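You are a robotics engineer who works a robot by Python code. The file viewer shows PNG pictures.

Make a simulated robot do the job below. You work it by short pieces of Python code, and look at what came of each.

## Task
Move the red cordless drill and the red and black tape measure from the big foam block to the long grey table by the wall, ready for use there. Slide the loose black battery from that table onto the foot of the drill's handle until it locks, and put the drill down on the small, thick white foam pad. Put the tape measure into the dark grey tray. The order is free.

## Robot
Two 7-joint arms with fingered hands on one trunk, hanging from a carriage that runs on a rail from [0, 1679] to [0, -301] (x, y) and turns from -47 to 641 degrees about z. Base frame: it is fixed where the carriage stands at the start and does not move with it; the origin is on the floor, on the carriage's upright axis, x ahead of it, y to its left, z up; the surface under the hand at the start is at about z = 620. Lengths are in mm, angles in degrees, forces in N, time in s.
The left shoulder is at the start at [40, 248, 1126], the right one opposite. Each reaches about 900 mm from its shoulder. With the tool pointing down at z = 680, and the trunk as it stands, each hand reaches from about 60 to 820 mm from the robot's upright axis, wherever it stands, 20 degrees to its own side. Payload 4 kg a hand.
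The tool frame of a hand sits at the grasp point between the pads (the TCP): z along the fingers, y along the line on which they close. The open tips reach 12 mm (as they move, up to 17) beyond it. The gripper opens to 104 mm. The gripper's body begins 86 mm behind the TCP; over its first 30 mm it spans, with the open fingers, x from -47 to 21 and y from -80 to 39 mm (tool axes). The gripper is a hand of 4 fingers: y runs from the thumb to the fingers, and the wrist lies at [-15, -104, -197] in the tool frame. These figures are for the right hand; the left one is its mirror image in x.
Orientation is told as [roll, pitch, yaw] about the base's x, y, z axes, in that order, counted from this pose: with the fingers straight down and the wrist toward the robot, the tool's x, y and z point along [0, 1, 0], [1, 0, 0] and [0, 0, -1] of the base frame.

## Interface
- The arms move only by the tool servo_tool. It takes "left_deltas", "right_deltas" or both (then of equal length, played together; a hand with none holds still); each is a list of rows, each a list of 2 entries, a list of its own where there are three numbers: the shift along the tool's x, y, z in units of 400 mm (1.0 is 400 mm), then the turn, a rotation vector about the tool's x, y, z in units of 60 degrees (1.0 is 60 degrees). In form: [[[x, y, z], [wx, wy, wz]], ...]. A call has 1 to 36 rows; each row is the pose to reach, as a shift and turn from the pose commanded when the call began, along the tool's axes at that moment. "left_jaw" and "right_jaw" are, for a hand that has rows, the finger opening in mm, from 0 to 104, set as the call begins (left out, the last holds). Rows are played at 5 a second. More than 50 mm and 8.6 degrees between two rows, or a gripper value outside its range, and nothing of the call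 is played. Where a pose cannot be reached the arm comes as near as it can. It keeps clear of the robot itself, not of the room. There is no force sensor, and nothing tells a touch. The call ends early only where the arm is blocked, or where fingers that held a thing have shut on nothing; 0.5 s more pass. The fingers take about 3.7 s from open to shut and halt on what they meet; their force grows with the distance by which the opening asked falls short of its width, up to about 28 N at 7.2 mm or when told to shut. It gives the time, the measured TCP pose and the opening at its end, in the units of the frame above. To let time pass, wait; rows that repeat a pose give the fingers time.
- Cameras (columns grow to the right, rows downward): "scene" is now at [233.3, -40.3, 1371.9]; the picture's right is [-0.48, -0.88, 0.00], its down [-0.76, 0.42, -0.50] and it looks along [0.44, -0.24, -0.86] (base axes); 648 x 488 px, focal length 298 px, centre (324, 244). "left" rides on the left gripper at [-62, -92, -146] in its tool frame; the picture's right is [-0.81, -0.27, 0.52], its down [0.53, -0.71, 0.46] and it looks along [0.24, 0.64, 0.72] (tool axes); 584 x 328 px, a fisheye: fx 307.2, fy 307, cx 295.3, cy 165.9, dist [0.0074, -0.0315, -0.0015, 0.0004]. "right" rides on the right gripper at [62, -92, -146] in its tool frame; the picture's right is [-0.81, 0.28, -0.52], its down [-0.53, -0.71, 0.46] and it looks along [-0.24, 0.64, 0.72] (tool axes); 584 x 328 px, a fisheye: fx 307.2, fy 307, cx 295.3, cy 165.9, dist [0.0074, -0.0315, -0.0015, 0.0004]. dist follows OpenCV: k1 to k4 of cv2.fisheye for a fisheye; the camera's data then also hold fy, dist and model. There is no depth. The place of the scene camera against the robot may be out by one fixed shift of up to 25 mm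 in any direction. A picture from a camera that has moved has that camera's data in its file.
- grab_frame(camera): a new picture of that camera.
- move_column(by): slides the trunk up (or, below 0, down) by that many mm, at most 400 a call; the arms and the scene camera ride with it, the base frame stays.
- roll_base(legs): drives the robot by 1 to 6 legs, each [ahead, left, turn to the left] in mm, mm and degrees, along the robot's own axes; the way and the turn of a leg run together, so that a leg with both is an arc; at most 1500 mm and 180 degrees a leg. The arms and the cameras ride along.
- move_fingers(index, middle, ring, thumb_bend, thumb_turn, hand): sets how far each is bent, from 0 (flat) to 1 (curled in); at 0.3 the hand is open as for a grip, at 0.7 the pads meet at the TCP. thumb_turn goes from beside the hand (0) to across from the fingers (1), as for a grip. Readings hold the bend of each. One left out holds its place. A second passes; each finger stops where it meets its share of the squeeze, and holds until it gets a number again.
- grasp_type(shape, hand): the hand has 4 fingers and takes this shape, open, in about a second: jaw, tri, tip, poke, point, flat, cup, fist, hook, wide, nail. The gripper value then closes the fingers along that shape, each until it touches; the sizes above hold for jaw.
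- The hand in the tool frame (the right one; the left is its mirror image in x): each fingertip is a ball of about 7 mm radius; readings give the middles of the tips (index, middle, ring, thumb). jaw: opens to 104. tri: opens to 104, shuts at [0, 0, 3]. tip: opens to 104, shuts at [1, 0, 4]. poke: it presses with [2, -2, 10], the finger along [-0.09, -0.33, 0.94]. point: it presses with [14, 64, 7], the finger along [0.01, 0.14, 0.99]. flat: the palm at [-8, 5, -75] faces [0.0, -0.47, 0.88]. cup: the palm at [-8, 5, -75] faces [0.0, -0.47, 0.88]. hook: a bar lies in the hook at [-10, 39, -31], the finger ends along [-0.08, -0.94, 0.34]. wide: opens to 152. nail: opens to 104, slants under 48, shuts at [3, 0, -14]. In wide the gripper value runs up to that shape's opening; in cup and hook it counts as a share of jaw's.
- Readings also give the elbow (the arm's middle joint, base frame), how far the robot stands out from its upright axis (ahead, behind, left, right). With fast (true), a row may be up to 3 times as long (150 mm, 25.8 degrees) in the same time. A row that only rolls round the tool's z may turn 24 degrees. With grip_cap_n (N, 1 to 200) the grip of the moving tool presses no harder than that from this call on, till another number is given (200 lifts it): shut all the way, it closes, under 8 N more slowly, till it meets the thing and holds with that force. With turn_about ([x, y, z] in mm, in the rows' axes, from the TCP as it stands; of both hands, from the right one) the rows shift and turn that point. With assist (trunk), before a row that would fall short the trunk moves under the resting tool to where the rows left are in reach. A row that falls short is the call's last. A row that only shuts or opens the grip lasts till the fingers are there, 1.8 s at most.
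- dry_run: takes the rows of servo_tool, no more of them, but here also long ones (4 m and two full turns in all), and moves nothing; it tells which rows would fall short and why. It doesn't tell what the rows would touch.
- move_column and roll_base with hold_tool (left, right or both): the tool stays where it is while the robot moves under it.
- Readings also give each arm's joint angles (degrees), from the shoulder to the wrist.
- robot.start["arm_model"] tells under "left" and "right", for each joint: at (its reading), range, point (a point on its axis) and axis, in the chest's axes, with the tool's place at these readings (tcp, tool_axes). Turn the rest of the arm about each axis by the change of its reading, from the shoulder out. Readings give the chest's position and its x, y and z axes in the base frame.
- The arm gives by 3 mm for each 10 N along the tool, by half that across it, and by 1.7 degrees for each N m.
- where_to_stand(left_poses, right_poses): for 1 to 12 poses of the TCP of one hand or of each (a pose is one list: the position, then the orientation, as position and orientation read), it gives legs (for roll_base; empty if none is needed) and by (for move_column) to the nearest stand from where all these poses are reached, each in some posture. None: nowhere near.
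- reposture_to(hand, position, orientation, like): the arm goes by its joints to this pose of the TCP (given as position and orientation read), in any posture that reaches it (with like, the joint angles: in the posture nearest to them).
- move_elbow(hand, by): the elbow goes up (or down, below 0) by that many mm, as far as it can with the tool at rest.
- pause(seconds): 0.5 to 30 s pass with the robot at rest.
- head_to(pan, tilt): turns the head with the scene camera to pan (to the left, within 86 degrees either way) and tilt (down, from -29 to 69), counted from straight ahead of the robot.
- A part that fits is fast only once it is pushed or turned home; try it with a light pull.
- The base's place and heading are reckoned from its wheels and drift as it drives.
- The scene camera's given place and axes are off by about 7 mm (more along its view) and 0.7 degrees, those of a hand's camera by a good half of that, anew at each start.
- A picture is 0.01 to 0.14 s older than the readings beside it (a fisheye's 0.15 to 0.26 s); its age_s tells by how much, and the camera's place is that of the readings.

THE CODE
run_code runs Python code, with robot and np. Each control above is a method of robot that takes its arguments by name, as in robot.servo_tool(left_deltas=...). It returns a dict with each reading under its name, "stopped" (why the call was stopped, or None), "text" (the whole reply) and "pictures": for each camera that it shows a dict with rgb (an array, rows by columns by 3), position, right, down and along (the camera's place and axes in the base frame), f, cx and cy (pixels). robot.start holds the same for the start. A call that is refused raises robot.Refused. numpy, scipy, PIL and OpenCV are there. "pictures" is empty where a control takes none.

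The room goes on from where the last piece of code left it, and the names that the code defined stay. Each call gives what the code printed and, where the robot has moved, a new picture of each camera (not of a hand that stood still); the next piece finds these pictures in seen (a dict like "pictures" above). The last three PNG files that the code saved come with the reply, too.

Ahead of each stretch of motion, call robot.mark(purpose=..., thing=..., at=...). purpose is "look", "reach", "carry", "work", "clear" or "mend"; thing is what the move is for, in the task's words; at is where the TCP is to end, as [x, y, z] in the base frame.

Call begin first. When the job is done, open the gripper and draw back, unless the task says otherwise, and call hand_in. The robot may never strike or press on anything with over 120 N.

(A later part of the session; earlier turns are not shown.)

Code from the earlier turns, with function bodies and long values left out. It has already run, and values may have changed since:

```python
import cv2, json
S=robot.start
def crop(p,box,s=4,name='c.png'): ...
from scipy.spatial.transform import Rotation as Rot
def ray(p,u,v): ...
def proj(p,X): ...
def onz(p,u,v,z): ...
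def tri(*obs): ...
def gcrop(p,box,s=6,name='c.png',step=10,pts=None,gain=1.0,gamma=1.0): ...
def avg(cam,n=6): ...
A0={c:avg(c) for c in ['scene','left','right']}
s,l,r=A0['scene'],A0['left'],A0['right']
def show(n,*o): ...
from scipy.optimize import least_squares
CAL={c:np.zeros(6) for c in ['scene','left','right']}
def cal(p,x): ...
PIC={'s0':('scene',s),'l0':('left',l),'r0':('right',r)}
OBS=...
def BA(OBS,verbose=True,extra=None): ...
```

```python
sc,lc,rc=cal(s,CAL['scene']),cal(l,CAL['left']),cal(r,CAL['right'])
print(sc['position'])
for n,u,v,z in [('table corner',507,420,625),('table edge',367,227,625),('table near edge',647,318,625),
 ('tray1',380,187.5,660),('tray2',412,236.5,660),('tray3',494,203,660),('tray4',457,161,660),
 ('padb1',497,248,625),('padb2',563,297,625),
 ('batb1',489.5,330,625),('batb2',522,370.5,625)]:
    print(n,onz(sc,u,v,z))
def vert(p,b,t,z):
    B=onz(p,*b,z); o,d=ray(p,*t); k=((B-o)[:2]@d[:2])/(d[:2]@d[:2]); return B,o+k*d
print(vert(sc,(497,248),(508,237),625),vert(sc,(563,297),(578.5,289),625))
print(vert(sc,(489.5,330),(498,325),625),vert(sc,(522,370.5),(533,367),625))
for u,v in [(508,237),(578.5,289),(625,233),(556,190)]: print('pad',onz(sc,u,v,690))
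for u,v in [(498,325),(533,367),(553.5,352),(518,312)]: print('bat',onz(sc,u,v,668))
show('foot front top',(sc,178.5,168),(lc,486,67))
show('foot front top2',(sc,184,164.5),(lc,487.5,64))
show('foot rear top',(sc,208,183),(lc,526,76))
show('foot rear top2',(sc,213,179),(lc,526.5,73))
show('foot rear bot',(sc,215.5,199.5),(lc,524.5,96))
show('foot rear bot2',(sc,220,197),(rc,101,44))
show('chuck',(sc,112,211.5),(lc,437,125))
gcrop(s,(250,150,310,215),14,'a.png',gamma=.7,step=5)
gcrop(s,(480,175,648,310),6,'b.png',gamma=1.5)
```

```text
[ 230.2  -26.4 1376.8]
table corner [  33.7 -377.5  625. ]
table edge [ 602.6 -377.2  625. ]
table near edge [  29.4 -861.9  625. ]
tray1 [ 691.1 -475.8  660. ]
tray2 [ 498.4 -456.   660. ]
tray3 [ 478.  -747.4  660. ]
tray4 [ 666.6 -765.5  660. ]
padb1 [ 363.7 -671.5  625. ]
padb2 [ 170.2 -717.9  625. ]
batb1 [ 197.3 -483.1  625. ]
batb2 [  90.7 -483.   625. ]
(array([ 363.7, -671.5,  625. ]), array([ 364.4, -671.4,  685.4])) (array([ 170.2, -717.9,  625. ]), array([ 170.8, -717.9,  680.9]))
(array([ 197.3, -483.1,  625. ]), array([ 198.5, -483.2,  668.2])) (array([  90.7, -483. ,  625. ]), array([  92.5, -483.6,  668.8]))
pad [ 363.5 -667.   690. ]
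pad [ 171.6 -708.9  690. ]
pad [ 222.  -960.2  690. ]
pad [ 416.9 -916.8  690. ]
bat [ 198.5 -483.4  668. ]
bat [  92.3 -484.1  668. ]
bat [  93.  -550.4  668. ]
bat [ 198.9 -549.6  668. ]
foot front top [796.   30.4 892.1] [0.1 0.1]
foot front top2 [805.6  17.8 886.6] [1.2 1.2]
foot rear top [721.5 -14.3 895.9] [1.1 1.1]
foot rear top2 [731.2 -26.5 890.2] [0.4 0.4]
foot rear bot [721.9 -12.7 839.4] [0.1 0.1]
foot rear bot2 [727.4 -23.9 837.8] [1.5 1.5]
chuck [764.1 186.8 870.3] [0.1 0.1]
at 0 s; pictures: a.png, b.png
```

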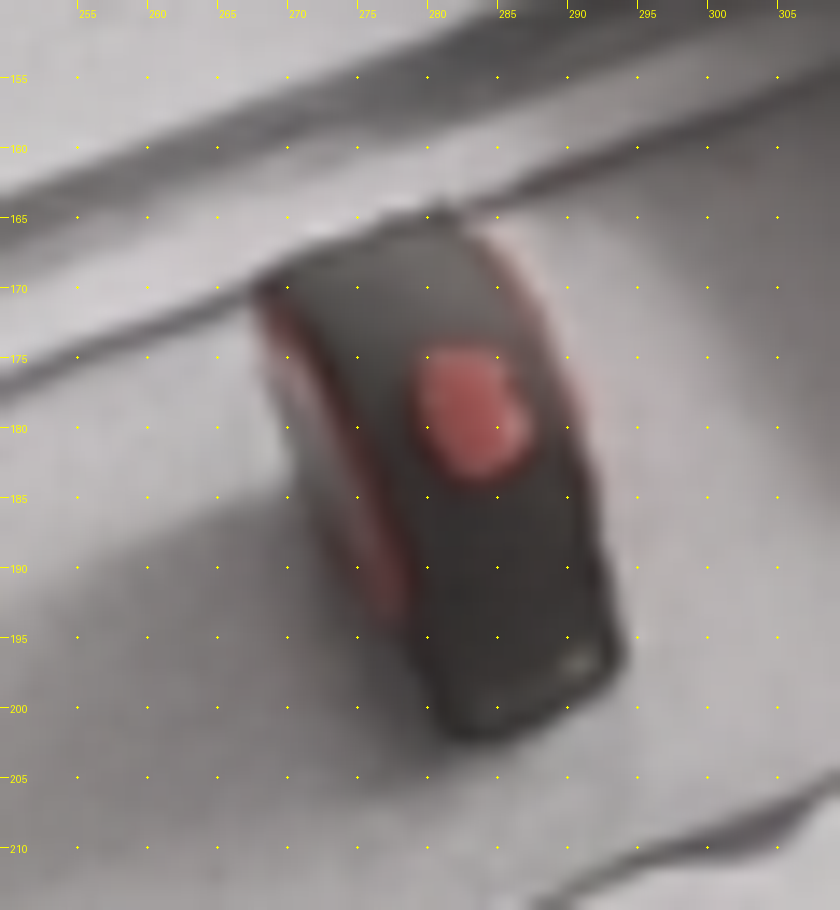

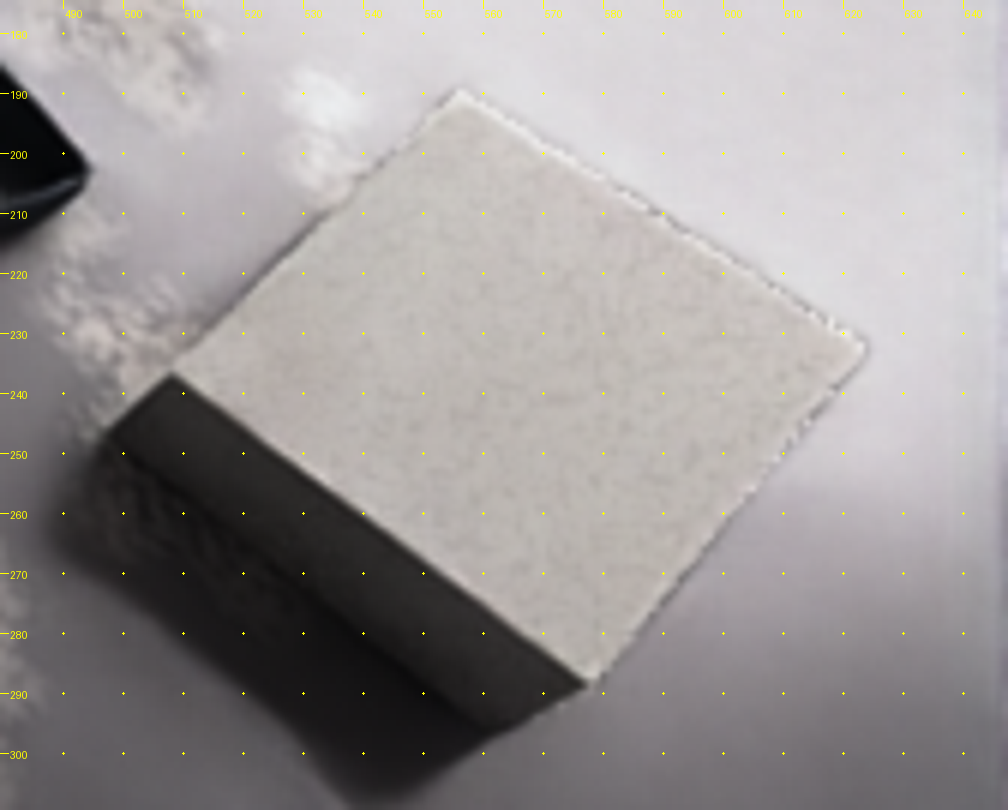

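```python
from scipy.spatial.transform import RotationSpline, Slerp
from scipy.interpolate import PchipInterpolator, CubicSpline
R0=np.array([[0,1,0],[1,0,0],[0,0,-1.]]).T
def ori(r,p,y): return Rot.from_euler('xyz',[r,p,y],degrees=True).as_matrix()@R0
def rpy(R): return Rot.from_matrix(R@R0.T).as_euler('xyz',degrees=True)
def rv(ax,deg): ax=np.array(ax,float); return Rot.from_rotvec(ax/np.linalg.norm(ax)*np.radians(deg)).as_matrix()
def ang(A,B): return np.degrees(Rot.from_matrix(A.T@B).magnitude())
ST=dict(S)
def meas(h): return np.array(ST[h+'_position'],float),ori(*ST[h+'_orientation'])
CMD={h:meas(h) for h in ['left','right']}
def dense(start,wps,blend=0.12):
    P=[np.array(start[0],float)]+[np.array(w[0],float) for w in wps]; R=[start[1]]+[w[1] for w in wps]
    d=[max(np.linalg.norm(P[i+1]-P[i]),ang(R[i],R[i+1])*5.8,1e-3) for i in range(len(P)-1)]
    t=np.concatenate([[0],np.cumsum(d)]); tt=np.linspace(0,t[-1],400)
    p=np.stack([np.interp(tt,t,np.array(P)[:,k]) for k in range(3)],1)
    q=Slerp(t,Rot.from_matrix(np.array(R)))(np.clip(tt,0,t[-1])).as_quat()
    for i in range(1,len(q)):
        if q[i]@q[i-1]<0: q[i]*=-1
    if len(wps)>1 and blend:
        w=max(1,int(min(35,min(d)*0.5)/t[-1]*400))
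        def sm(a):
            e=np.concatenate([2*a[0]-a[w:0:-1],a,2*a[-1]-a[-2:-w-2:-1]])
            return np.stack([np.convolve(e[:,k],np.ones(2*w+1)/(2*w+1),'valid') for k in range(a.shape[1])],1)
        p=sm(p); q=sm(q)
    return p,q/np.linalg.norm(q,axis=1)[:,None],t[-1]
def prof(n,ramp=3):
    k=np.arange(n)+.5; v=np.minimum(1,np.minimum(k,n-k)/ramp+0.1); return np.cumsum(v)/v.sum()
def nrows(L,step,ramp=3):
    n=1
    while np.max(np.diff(np.concatenate([[0],prof(n,ramp)])))*L>step: n+=1
    return n
def sample(p,q,n,ramp=3):
    out=[]
    for a in prof(n,ramp):
        x=min(a,1)*399; i=min(int(x),398); f=x-i
        out.append((p[i]*(1-f)+p[i+1]*f,Rot.from_quat(q[i]*(1-f)+q[i+1]*f).as_matrix()))
    return out
def torows(start,poses):
    p0,Rs=start
    return [[(Rs.T@(p-p0)/400).tolist(),(np.degrees(Rot.from_matrix(Rs.T@R).as_rotvec())/60).tolist()] for p,R in poses]
def upd(res,hs=('left','right')):
    global LAST
    LAST=res
    ST.update({k:v for k,v in res.items() if k!='pictures'})
    print('t',res.get('t'),'stopped',res['stopped'],'chest',ST['chest position'],ST['robot x, y, heading'])
    for h in hs: print(h,ST[h+'_position'],ST[h+'_orientation'],'open',ST[h+'_opening'],'bend',ST[h+'_bend'],'q',ST[h+'_joint angles'],'elbow',ST[h+'_elbow'],'err',meas(h)[0]-CMD[h][0],round(ang(meas(h)[1],CMD[h][1]),2))
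def go(left=None,right=None,step=42,dry=False,n=None,hold=0,ramp=3,**kw):
    W={h:w for h,w in (('left',left),('right',right)) if w is not None}
    D={h:dense(CMD[h],w) for h,w in W.items()}
    if n is None: n=max(nrows(d[2],step,ramp) for d in D.values())
    PS={h:sample(d[0],d[1],n,ramp) for h,d in D.items()}
    for h in PS: PS[h]+= [PS[h][-1]]*hold
    a={h+'_deltas':torows(CMD[h],PS[h]) for h in W}
    if dry:
        res=robot.dry_run(**a); print(n,res['text']); return PS
    res=robot.servo_tool(**a,**kw)
    for h in W: CMD[h]=PS[h][-1]
    upd(res,list(W))
    if res['stopped']:
        print(res['text'])
        for h in W: CMD[h]=meas(h)
    return res
AM=S['arm_model']
def fk(h,q,full=False):
    m=AM[h]; R=np.eye(3); t=np.zeros(3); pts=[]
    for a,p,d in zip(m['axis'],m['point'],np.array(q)-m['at']):
        p=np.array(p); pts.append(R@p+t); Ri=rv(a,d); t=t+R@(p-Ri@p); R=R@Ri
    P=R@np.array(m['tcp'])+t; RT=R@np.array(m['tool_axes']).T
    return (P,RT,pts) if full else (P,RT)
def chest(): return np.array(ST['chest position'],float),np.array(ST['chest axes'],float).T
def stand(y,hd,z): return np.array([0,y,z],float),rv([0,0,1],hd)
def ik(h,P,R,ch=None,q0=None,wm=0.02):
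    c,C=ch if ch is not None else stand(ST['robot x, y, heading'][1],ST['robot x, y, heading'][2],ST['chest position'][2])
    Pl=C.T@(np.array(P)-c); Rl=C.T@R; rg=np.array(AM[h]['range']); mid=rg.mean(1); half=(rg[:,1]-rg[:,0])/2
    q0=np.clip(np.array(ST[h+'_joint angles'] if q0 is None else q0,float),rg[:,0]+1,rg[:,1]-1)
    def f(q):
        p,Rt=fk(h,q); return np.concatenate([p-Pl,300*Rot.from_matrix(Rl.T@Rt).as_rotvec(),wm*100*((q-mid)/half)**3])
    o=least_squares(f,q0,bounds=(rg[:,0],rg[:,1]),max_nfev=60)
    p,Rt,pts=fk(h,o.x,True)
    return dict(q=o.x,e=round(float(np.linalg.norm(o.fun[:6])),1),m=round(float(np.min(half-abs(o.x-mid))),1),elbow=C@pts[3]+c,wrist=C@pts[5]+c)
print(onz(sc,281,202,836),onz(sc,294,197.5,836),onz(rc,113,89,836),onz(rc,122,95.5,836),onz(lc,582,90,836))
print(onz(sc,267.5,169.5,895),onz(sc,283,165,895),onz(rc,131,57,895),onz(rc,143,64,895))
for z in (865,870,875): print(onz(lc,572,70,z),onz(rc,136,76.5,z))
go(right=[([672,-172,990],ori(0,0,84))],dry=True)
print(ik('right',[672,-165,870],ori(0,0,84)))
print(ik('right',[583,-611,665],ori(0,0,40)))
```

```text
[ 648. -142.  836.] [ 645.9 -173.7  836. ] [ 644.5 -143.   836. ] [ 643.8 -170.2  836. ] [ 648.1 -144.1  836. ]
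[ 697.8 -139.8  895. ] [ 694.2 -175.1  895. ] [ 695.8 -143.1  895. ] [ 697.7 -175.9  895. ]
[ 684.6 -142.7  865. ] [ 684.2 -173.2  865. ]
[ 682.1 -138.1  870. ] [ 680.1 -175.5  870. ]
[ 679.7 -133.4  875. ] [ 676.  -177.9  875. ]
15 every row is in reach
right fingertips at the last pose, as now bent (base frame): [[671.0, -114.0, 987.0], [688.0, -114.0, 986.0], [705.0, -116.0, 990.0], [665.0, -231.0, 988.0]]
{'q': array([ 73.1,  25.7, -62.6,  50.1,  99.1, -78.9, -66.2]), 'e': 0.0, 'm': 36.1, 'elbow': array([ 335.7, -362.4, 1050.6]), 'wrist': array([ 676. , -270.4, 1067.3])}
{'q': array([ 55. ,  42.8, -37.8,  10.6,  99.1, -65.6, -93.5]), 'e': 16.5, 'm': 8.6, 'elbow': array([ 260.4, -452.7, 1001.7]), 'wrist': array([ 499.3, -675.4,  868. ])}
at 0 s; pictures: scene
```

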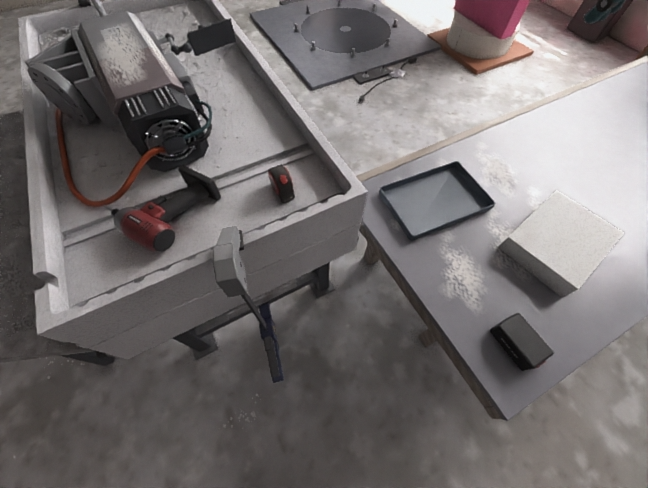

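```python
robot.mark(purpose='reach',thing='red and black tape measure',at=[677,-158,868])
go(right=[([600,-230,1060],ori(0,0,70)),([677,-158,950],ori(0,0,88))],right_jaw=70)
def snap(tag,cams=('scene','left','right'),n=5):
    out=[]
    for c in cams:
        p=avg(c,n); PIC[c[0]+tag]=(c,p); out.append(cal(p,CAL[c]))
    STS[tag]=dict(ST)
    return out
STS={'0':dict(S)}
s1,r1=snap('1',('scene','right'))
print(ST['right_fingertips'])
def tips(h,st=None):
    st=st or ST
    return np.array(st[h+'_position'])+np.array(st[h+'_fingertips'])@ori(*st[h+'_orientation']).T
gcrop(r1,(150,60,450,328),4,'a.png',gamma=.6,pts=[[t] for t in tips('right')]+[[[654.3,-158.2,897.7]],[[684,-173,865]]])
gcrop(s1,(200,70,400,230),6,'b.png',gamma=.6,pts=[[t] for t in tips('right')]+[[[654.3,-158.2,897.7]]])
```

```text
t 4.9 stopped None chest [0.4, 0.4, 1125.2] [-0.4, 1.7, 0.1]
right [674.9, -158.1, 949.2] [-0.1, 0.1, 88.1] open 71.8 bend [0.43, 0.43, 0.43, 0.42, 0.99] q [76.2, 19.4, -47.7, 45.7, 88.1, -91.9, -66.6] elbow [347.6, -333.9, 1070.0] err [-2.1 -0.1 -0.8] 0.17
[[6.0, 41.3, 4.7], [-10.9, 42.0, 4.2], [-27.2, 43.1, 0.6], [0.2, -43.5, 2.8]]
at 5 s; pictures: scene, right, a.png, b.png
```

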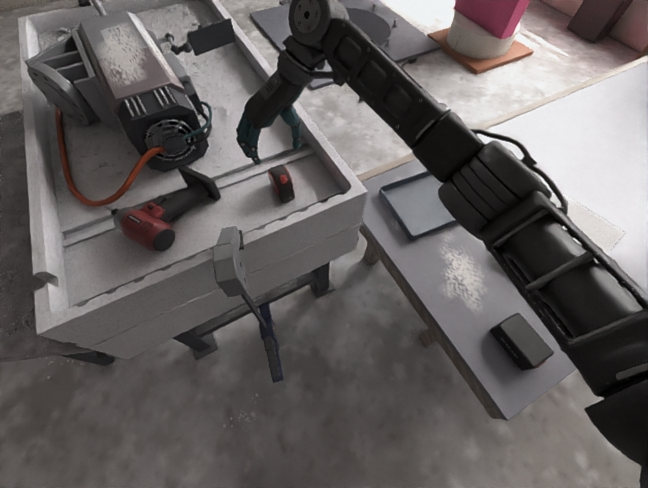

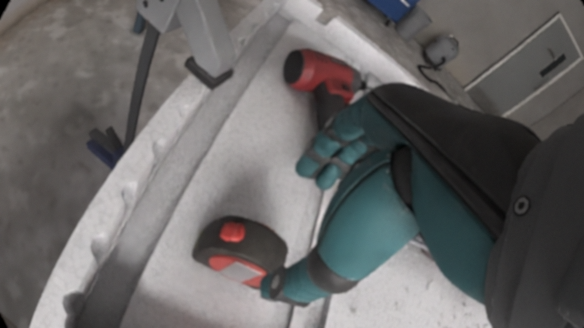

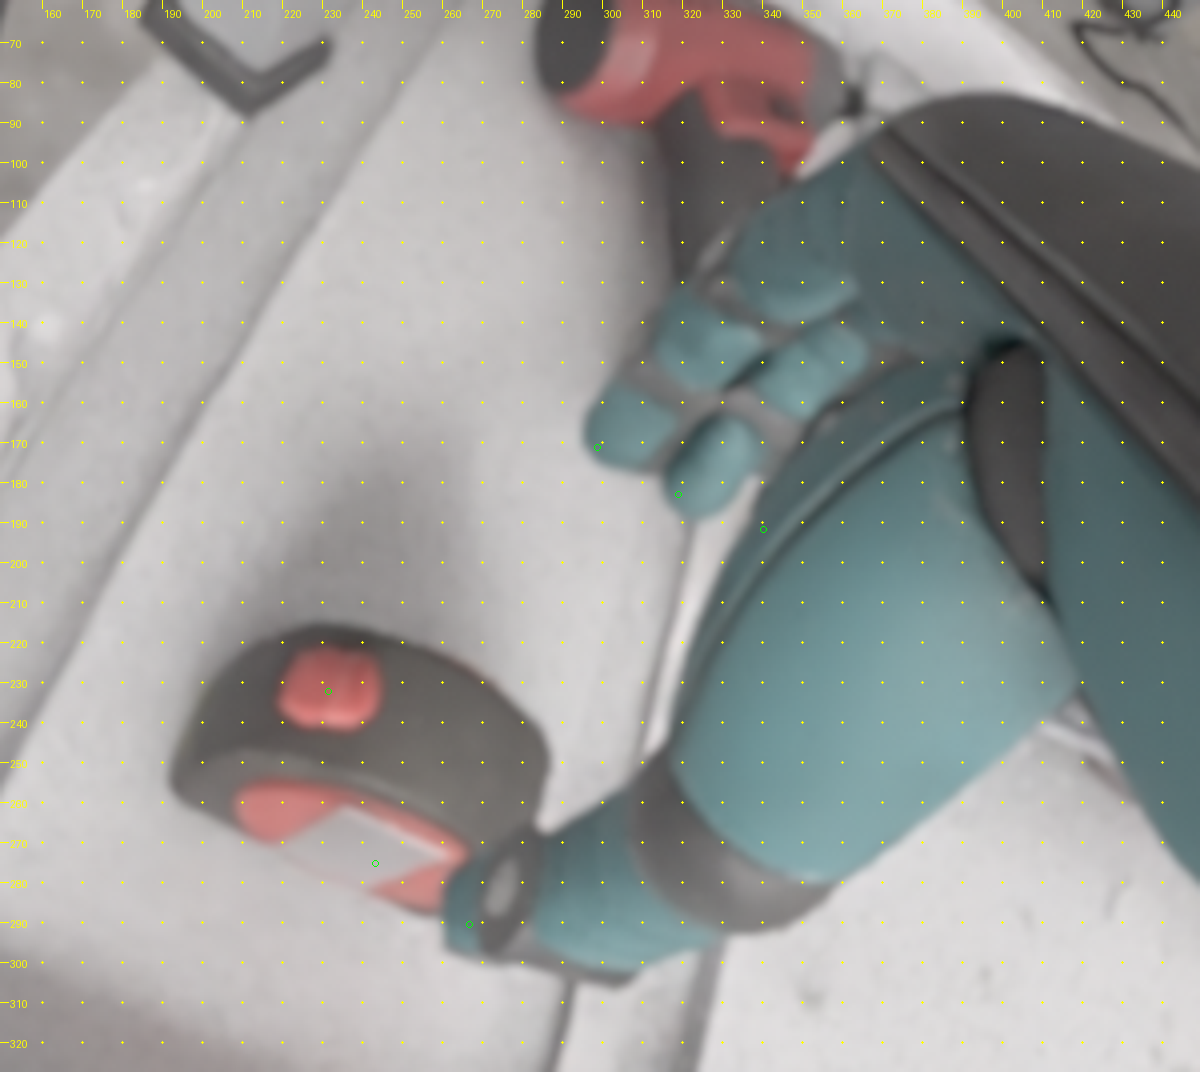

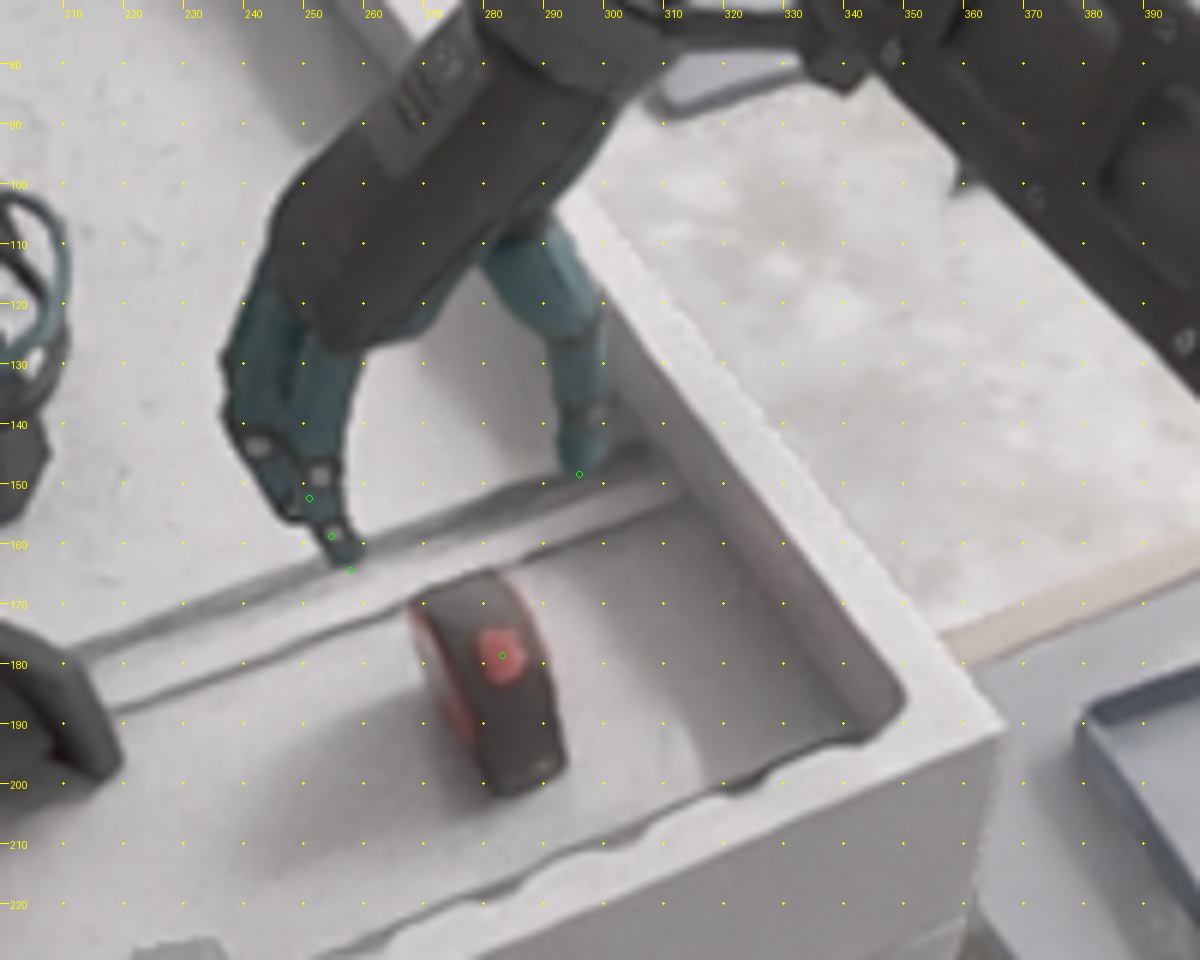

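```python
go(right=[([678,-158,864],ori(0,0,88))],step=25)
s2,r2=snap('2',('scene','right'))
go(right=[CMD['right']],n=1,right_jaw=0)
print(ST['right_fingertips'])
gcrop(r2,(200,0,450,200),5,'a.png',gamma=.6)
```

```text
t 6.4 stopped None chest [0.6, 0.4, 1125.2] [-0.4, 1.7, 0.1]
right [676.9, -156.9, 864.7] [-0.1, 0.1, 88.1] open 71.9 bend [0.43, 0.43, 0.43, 0.42, 0.99] q [69.4, 18.5, -47.7, 43.6, 86.0, -86.2, -72.0] elbow [340.0, -327.8, 1036.5] err [-1.1  1.1  0.7] 0.17
t 9.7 stopped None chest [0.5, 0.4, 1125.2] [-0.4, 1.7, 0.1]
right [676.5, -157.1, 864.6] [-0.1, 0.1, 88.0] open 0.0 bend [0.7, 0.71, 0.71, 0.7, 1.0] q [69.3, 18.5, -47.7, 43.7, 86.0, -86.2, -71.9] elbow [341.1, -328.6, 1035.5] err [-1.5  0.9  0.6] 0.14
[[6.2, 0.7, 2.3], [-11.2, 2.2, 3.1], [-27.2, 3.4, -0.1], [-0.6, -7.4, 2.2]]
at 10 s; pictures: scene, right, a.png
```

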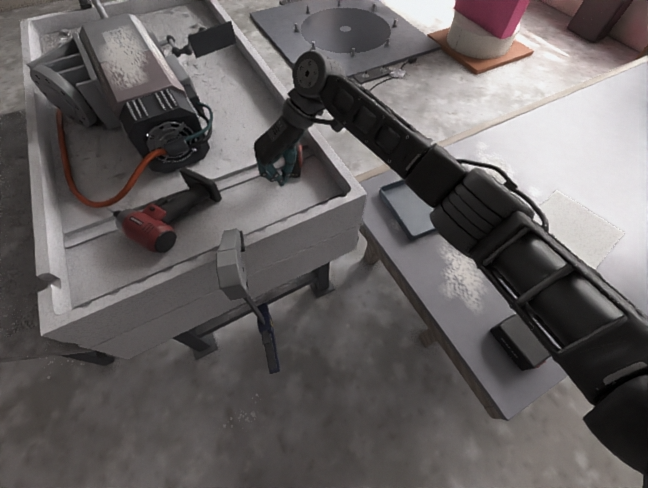

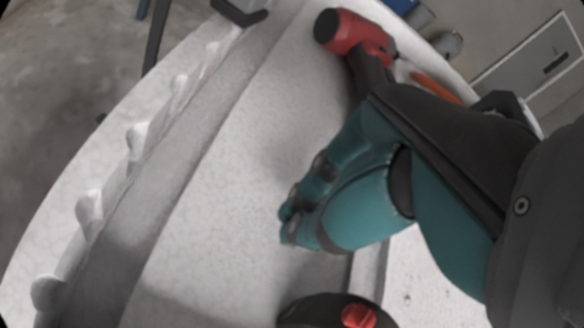

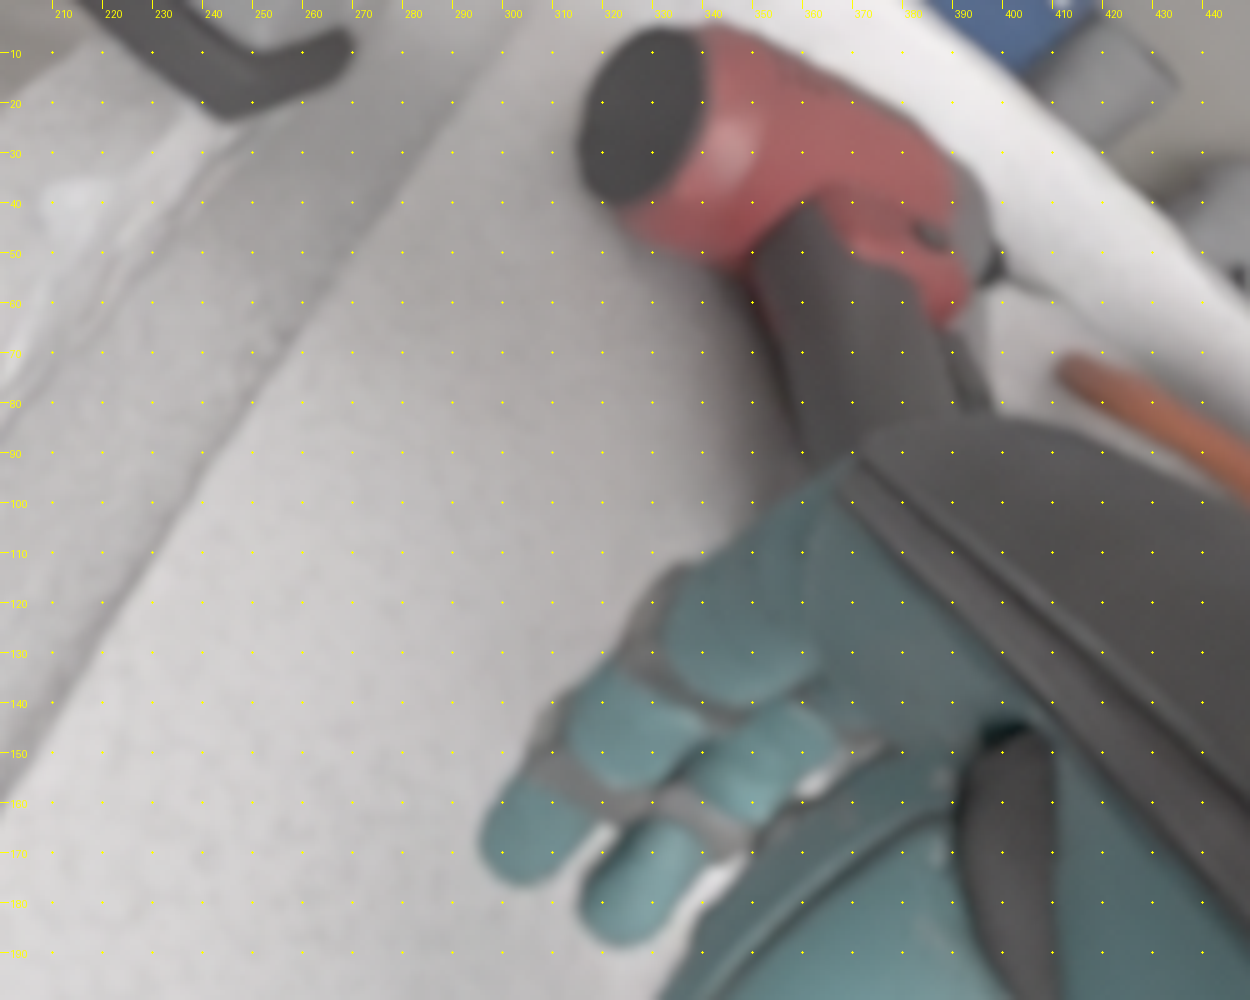

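```python
print(LAST['text'])
s3,l3,r3=snap('3')
a=np.concatenate([r2['rgb'],r3['rgb']],0)
gcrop(a,(0,0,584,656),2,'a.png',gamma=.6,step=0)
b=np.concatenate([s2['rgb'][110:220,235:335],s3['rgb'][110:220,235:335]],1)
gcrop(b,(0,0,200,110),7,'b.png',gamma=.6,step=0)
gcrop(l3,(480,0,584,120),7,'c.png',gamma=.6)
```

```text
t: 9.7
left_position: [536.7, 376.2, 1205.9]
left_orientation: [0.0, 0.0, 0.0]
left_opening: 103.8
left_shape: jaw
left_bend: [0.3, 0.3, 0.3, 0.3, 0.97]
left_fingertips: [[-5.3, 59.2, 3.1], [11.4, 58.3, 4.2], [28.8, 59.7, 0.3], [0.2, -59.3, 2.9]]
left_joint angles: [100.1, 63.4, -58.0, 95.5, 79.0, -98.5, 27.9]
left_elbow: [203.4, 527.6, 1168.8]
right_position: [676.5, -157.1, 864.6]
right_orientation: [-0.1, 0.1, 88.0]
right_opening: 0.0
right_shape: jaw
right_bend: [0.7, 0.71, 0.71, 0.7, 1.0]
right_fingertips: [[6.2, 0.7, 2.3], [-11.2, 2.2, 3.1], [-27.2, 3.4, -0.1], [-0.6, -7.4, 2.2]]
right_joint angles: [69.3, 18.5, -47.7, 43.7, 86.0, -86.2, -71.9]
right_elbow: [341.1, -328.6, 1035.5]
right joints allow a turn about the tool's z of: [190.0, -10.0]
trunk travel left (down, up): [-248.0, 515.0]
robot x, y, heading: [-0.4, 1.7, 0.1]
stands out: [736.0, 94.0, 603.0, 408.0]
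chest position: [0.5, 0.4, 1125.2]
chest axes: [[1.0, 0.0, 0.0], [0.0, 1.0, 0.0], [0.0, 0.0, 1.0]]
head pan, tilt: [-28.8, 59.8]
at 11 s; pictures: a.png, b.png, c.png
```

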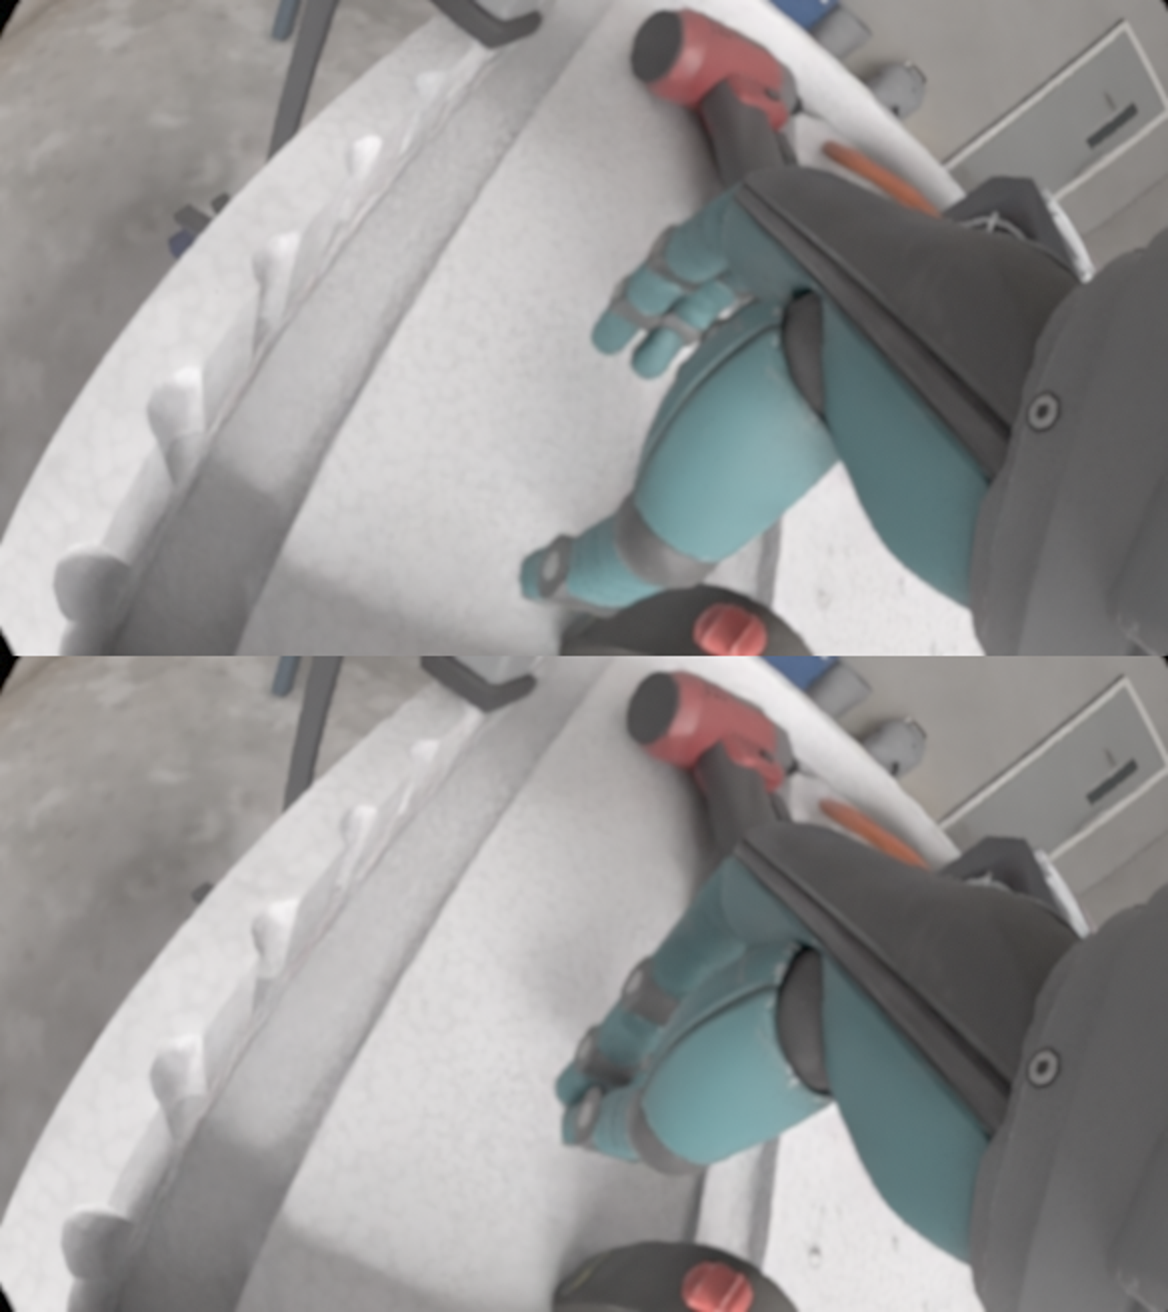

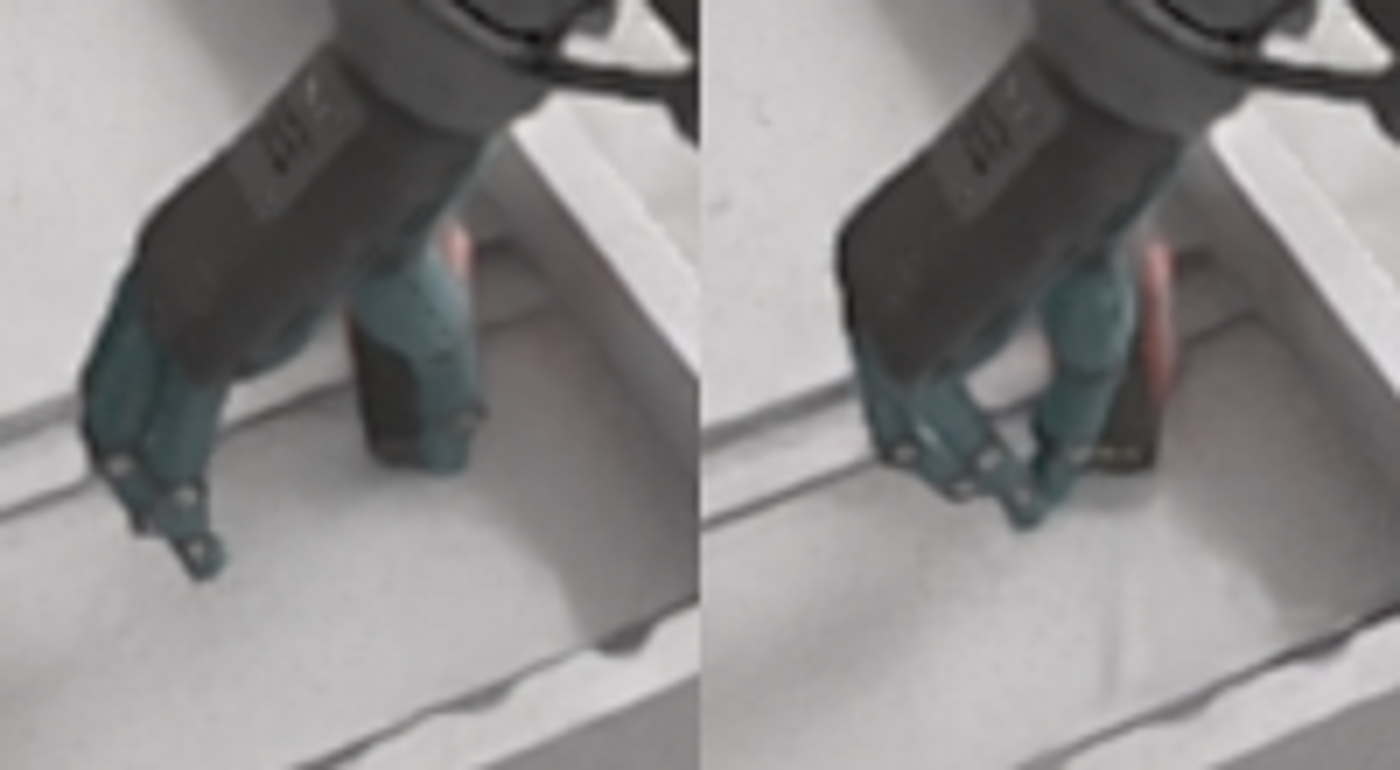

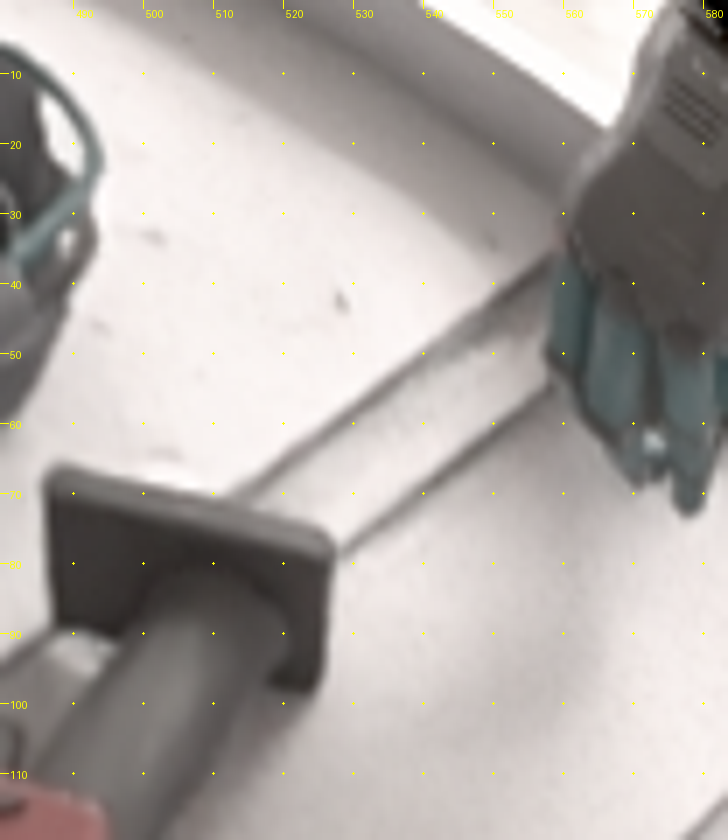

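```python
s4,l4,r4=snap('4')
def gray(p): return cv2.cvtColor(p['rgb'].astype(np.float32),cv2.COLOR_RGB2GRAY)
def shift(p,q,u,v,w=12,m=14):
    a,b=gray(p),gray(q); u,v=int(u),int(v)
    T=a[v-w:v+w+1,u-w:u+w+1]; I=b[v-w-m:v+w+m+1,u-w-m:u+w+m+1]
    R=cv2.matchTemplate(I,T,cv2.TM_CCOEFF_NORMED); y,x=np.unravel_index(R.argmax(),R.shape)
    def sub(a,b,c): return (a-c)/(2*(a-2*b+c))
    dx=sub(*R[y,x-1:x+2]) if 0<x<2*m else 0; dy=sub(*R[y-1:y+2,x]) if 0<y<2*m else 0
    return [round(float(x-m+dx),1),round(float(y-m+dy),1),round(float(R.max()),2)]
for n,u,v in [('blockL',37,334),('blockR',364,191),('cap',163,239),('motor',170,145),('clamptop',228,262),('clampend',278,378),('leg',200,350),('leg2',322,288),('tablecorner',507,418),('bat',520,345),('floorplate',310,85),('notch',42,278),('far',35,60)]:
    print(n,[shift(s,q,u,v) for q in (s1,s2,s3,s4)])
d=np.concatenate([np.abs(s2['rgb']-s1['rgb']),np.abs(s4['rgb']-s2['rgb'])],1)*4
gcrop(d,(0,0,1296,488),1,'a.png',step=0)
gcrop(s4,(0,0,400,400),3,'b.png',step=0,gamma=.7)
gcrop(s2,(0,0,400,400),3,'c.png',step=0,gamma=.7)
```

```text
blockL [[-0.3, -0.1, 0.99], [0.7, 0.1, 0.99], [3.6, 0.9, 0.98], [3.6, 0.9, 0.98]]
blockR [[-0.1, -0.1, 1.0], [-0.0, 0.4, 0.99], [-0.5, 2.2, 0.97], [-0.5, 2.2, 0.97]]
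cap [[-0.2, -0.4, 0.97], [0.5, 0.3, 0.97], [1.0, 1.6, 0.97], [1.0, 1.6, 0.97]]
motor [[-0.2, -0.1, 0.77], [0.3, 0.1, 0.65], [1.2, 1.9, 0.5], [1.2, 1.9, 0.52]]
clamptop [[-0.1, -0.3, 0.96], [-0.1, 0.3, 0.95], [3.3, 6.2, 0.88], [3.2, 6.1, 0.88]]
clampend [[-0.0, -0.1, 1.0], [-0.0, 0.0, 1.0], [-3.2, -8.8, 0.95], [-3.2, -8.8, 0.95]]
leg [[0.0, -0.0, 1.0], [-0.0, 0.0, 1.0], [-0.0, -0.0, 1.0], [0.0, -0.0, 1.0]]
leg2 [[0.0, -0.0, 1.0], [0.0, -0.1, 1.0], [0.0, -0.1, 1.0], [0.0, -0.1, 1.0]]
tablecorner [[0.1, -0.1, 1.0], [0.1, -0.1, 1.0], [0.1, -0.1, 1.0], [0.1, -0.1, 1.0]]
bat [[0.1, -0.1, 1.0], [0.1, -0.1, 1.0], [0.1, -0.1, 1.0], [0.1, -0.1, 1.0]]
floorplate [[1.5, 0.1, 0.58], [-12.2, -14.0, 0.34], [-0.4, 14.0, 0.42], [-0.3, 14.0, 0.44]]
notch [[-0.2, -0.0, 0.99], [0.6, 0.1, 0.99], [3.0, 1.3, 0.98], [3.0, 1.3, 0.98]]
far [[-0.1, -0.2, 0.99], [0.3, 0.3, 0.98], [2.1, 2.7, 0.98], [2.2, 2.7, 0.98]]
at 11 s; pictures: a.png, b.png, c.png
```

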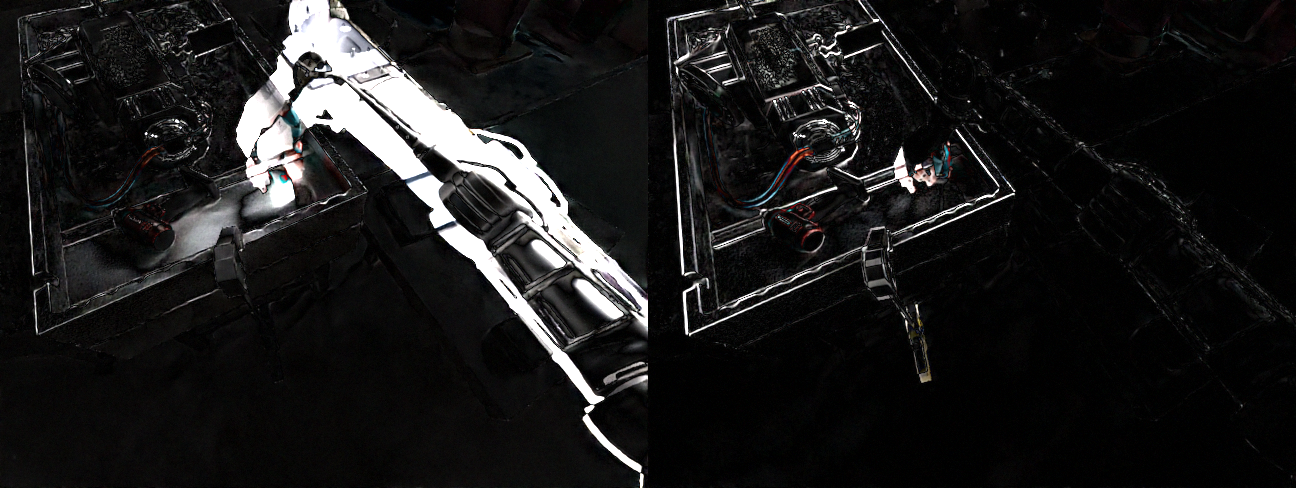

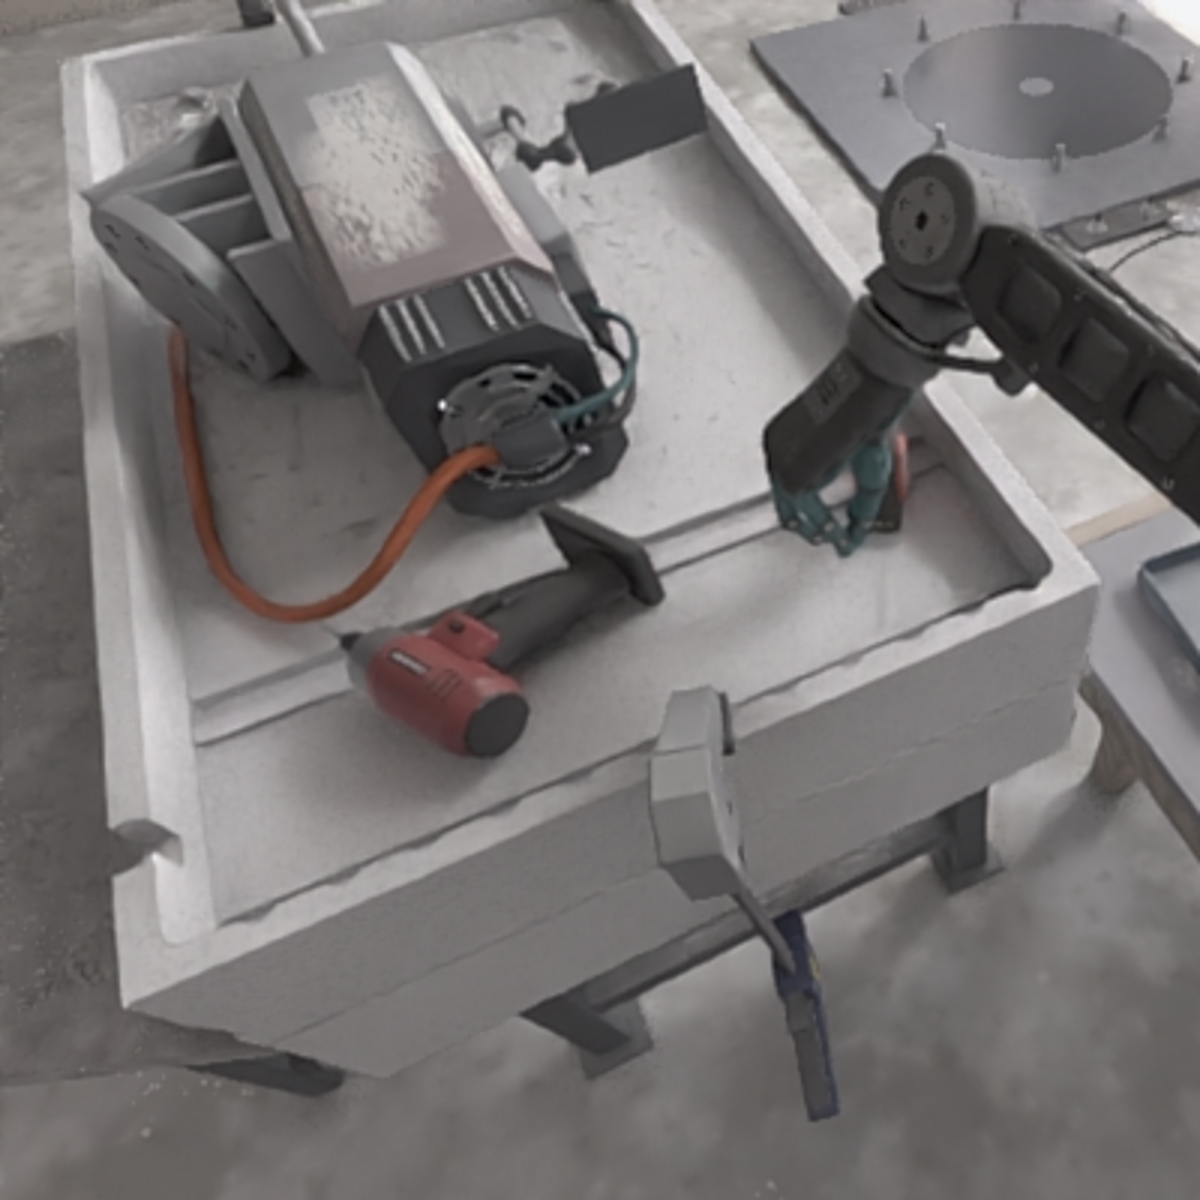

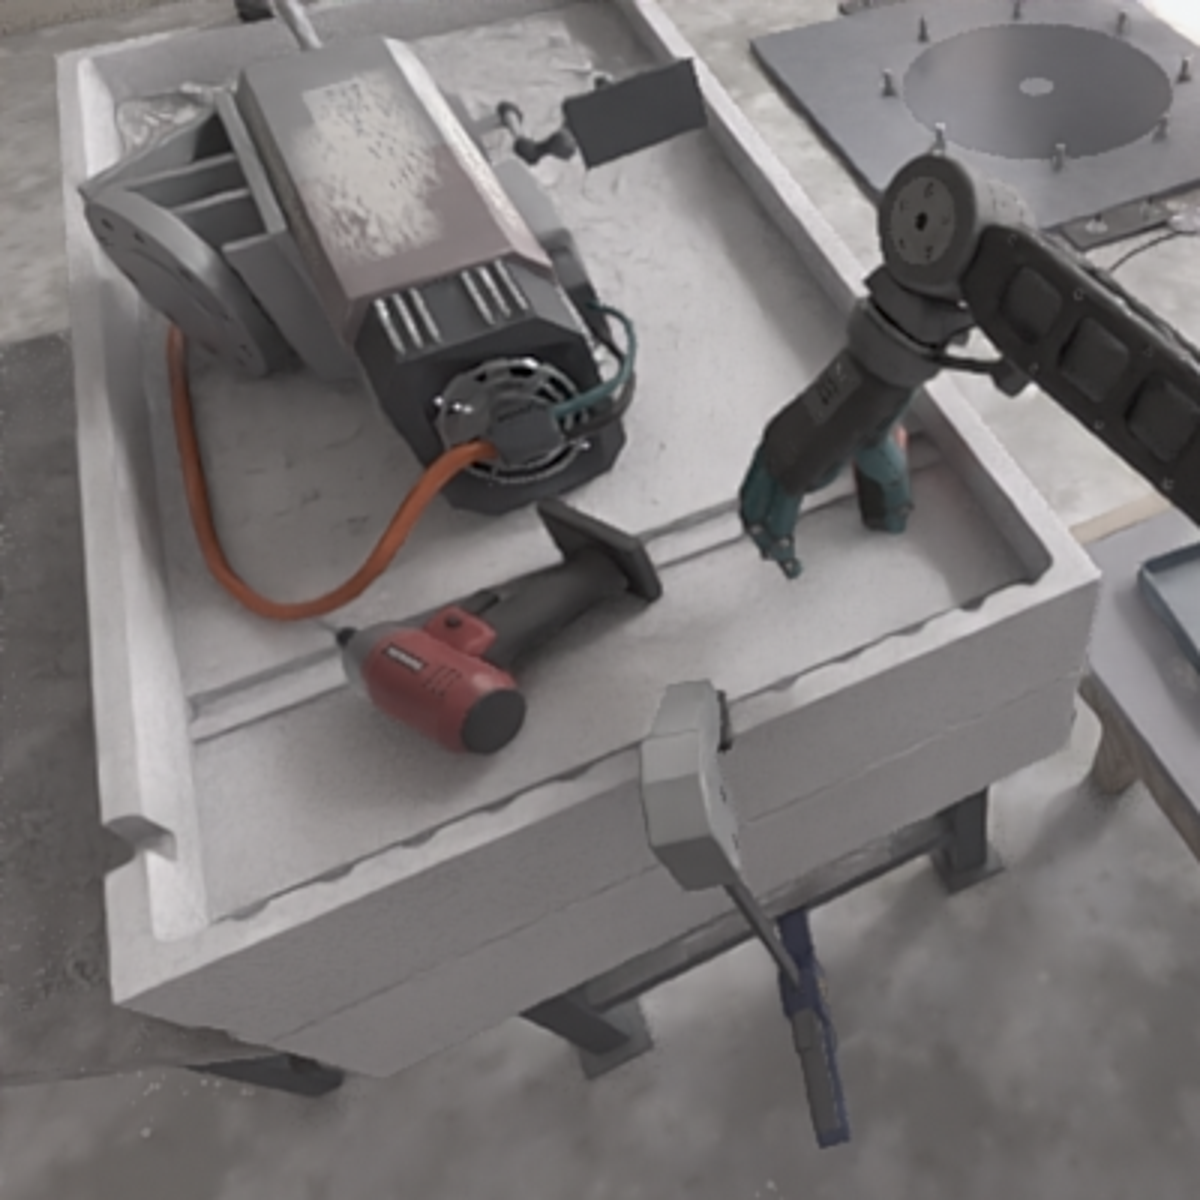

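```python
print(onz(r4,358.5,318,892),onz(r2,365,314.5,897))
print(onz(s4,299.5,177,830),onz(s2,287.7,176,835),onz(r4,277,322,830))
show('dirbtn',(s4,152,208),(l4,481,114.3))
gcrop(s4,(270,130,320,195),14,'a.png',gamma=.6,step=5)
gcrop(r4,(260,270,420,328),8,'b.png',gamma=.6)
gcrop(l4,(410,40,584,180),7,'c.png',gamma=.7)
```

```text
[ 712.4 -206.3  892. ] [ 711.7 -205.1  897. ]
[ 701.2 -214.1  830. ] [ 713.1 -188.6  835. ] [ 699.6 -208.7  830. ]
dirbtn [724.4 109.  879. ] [0.5 0.5]
at 11 s; pictures: a.png, b.png, c.png
```

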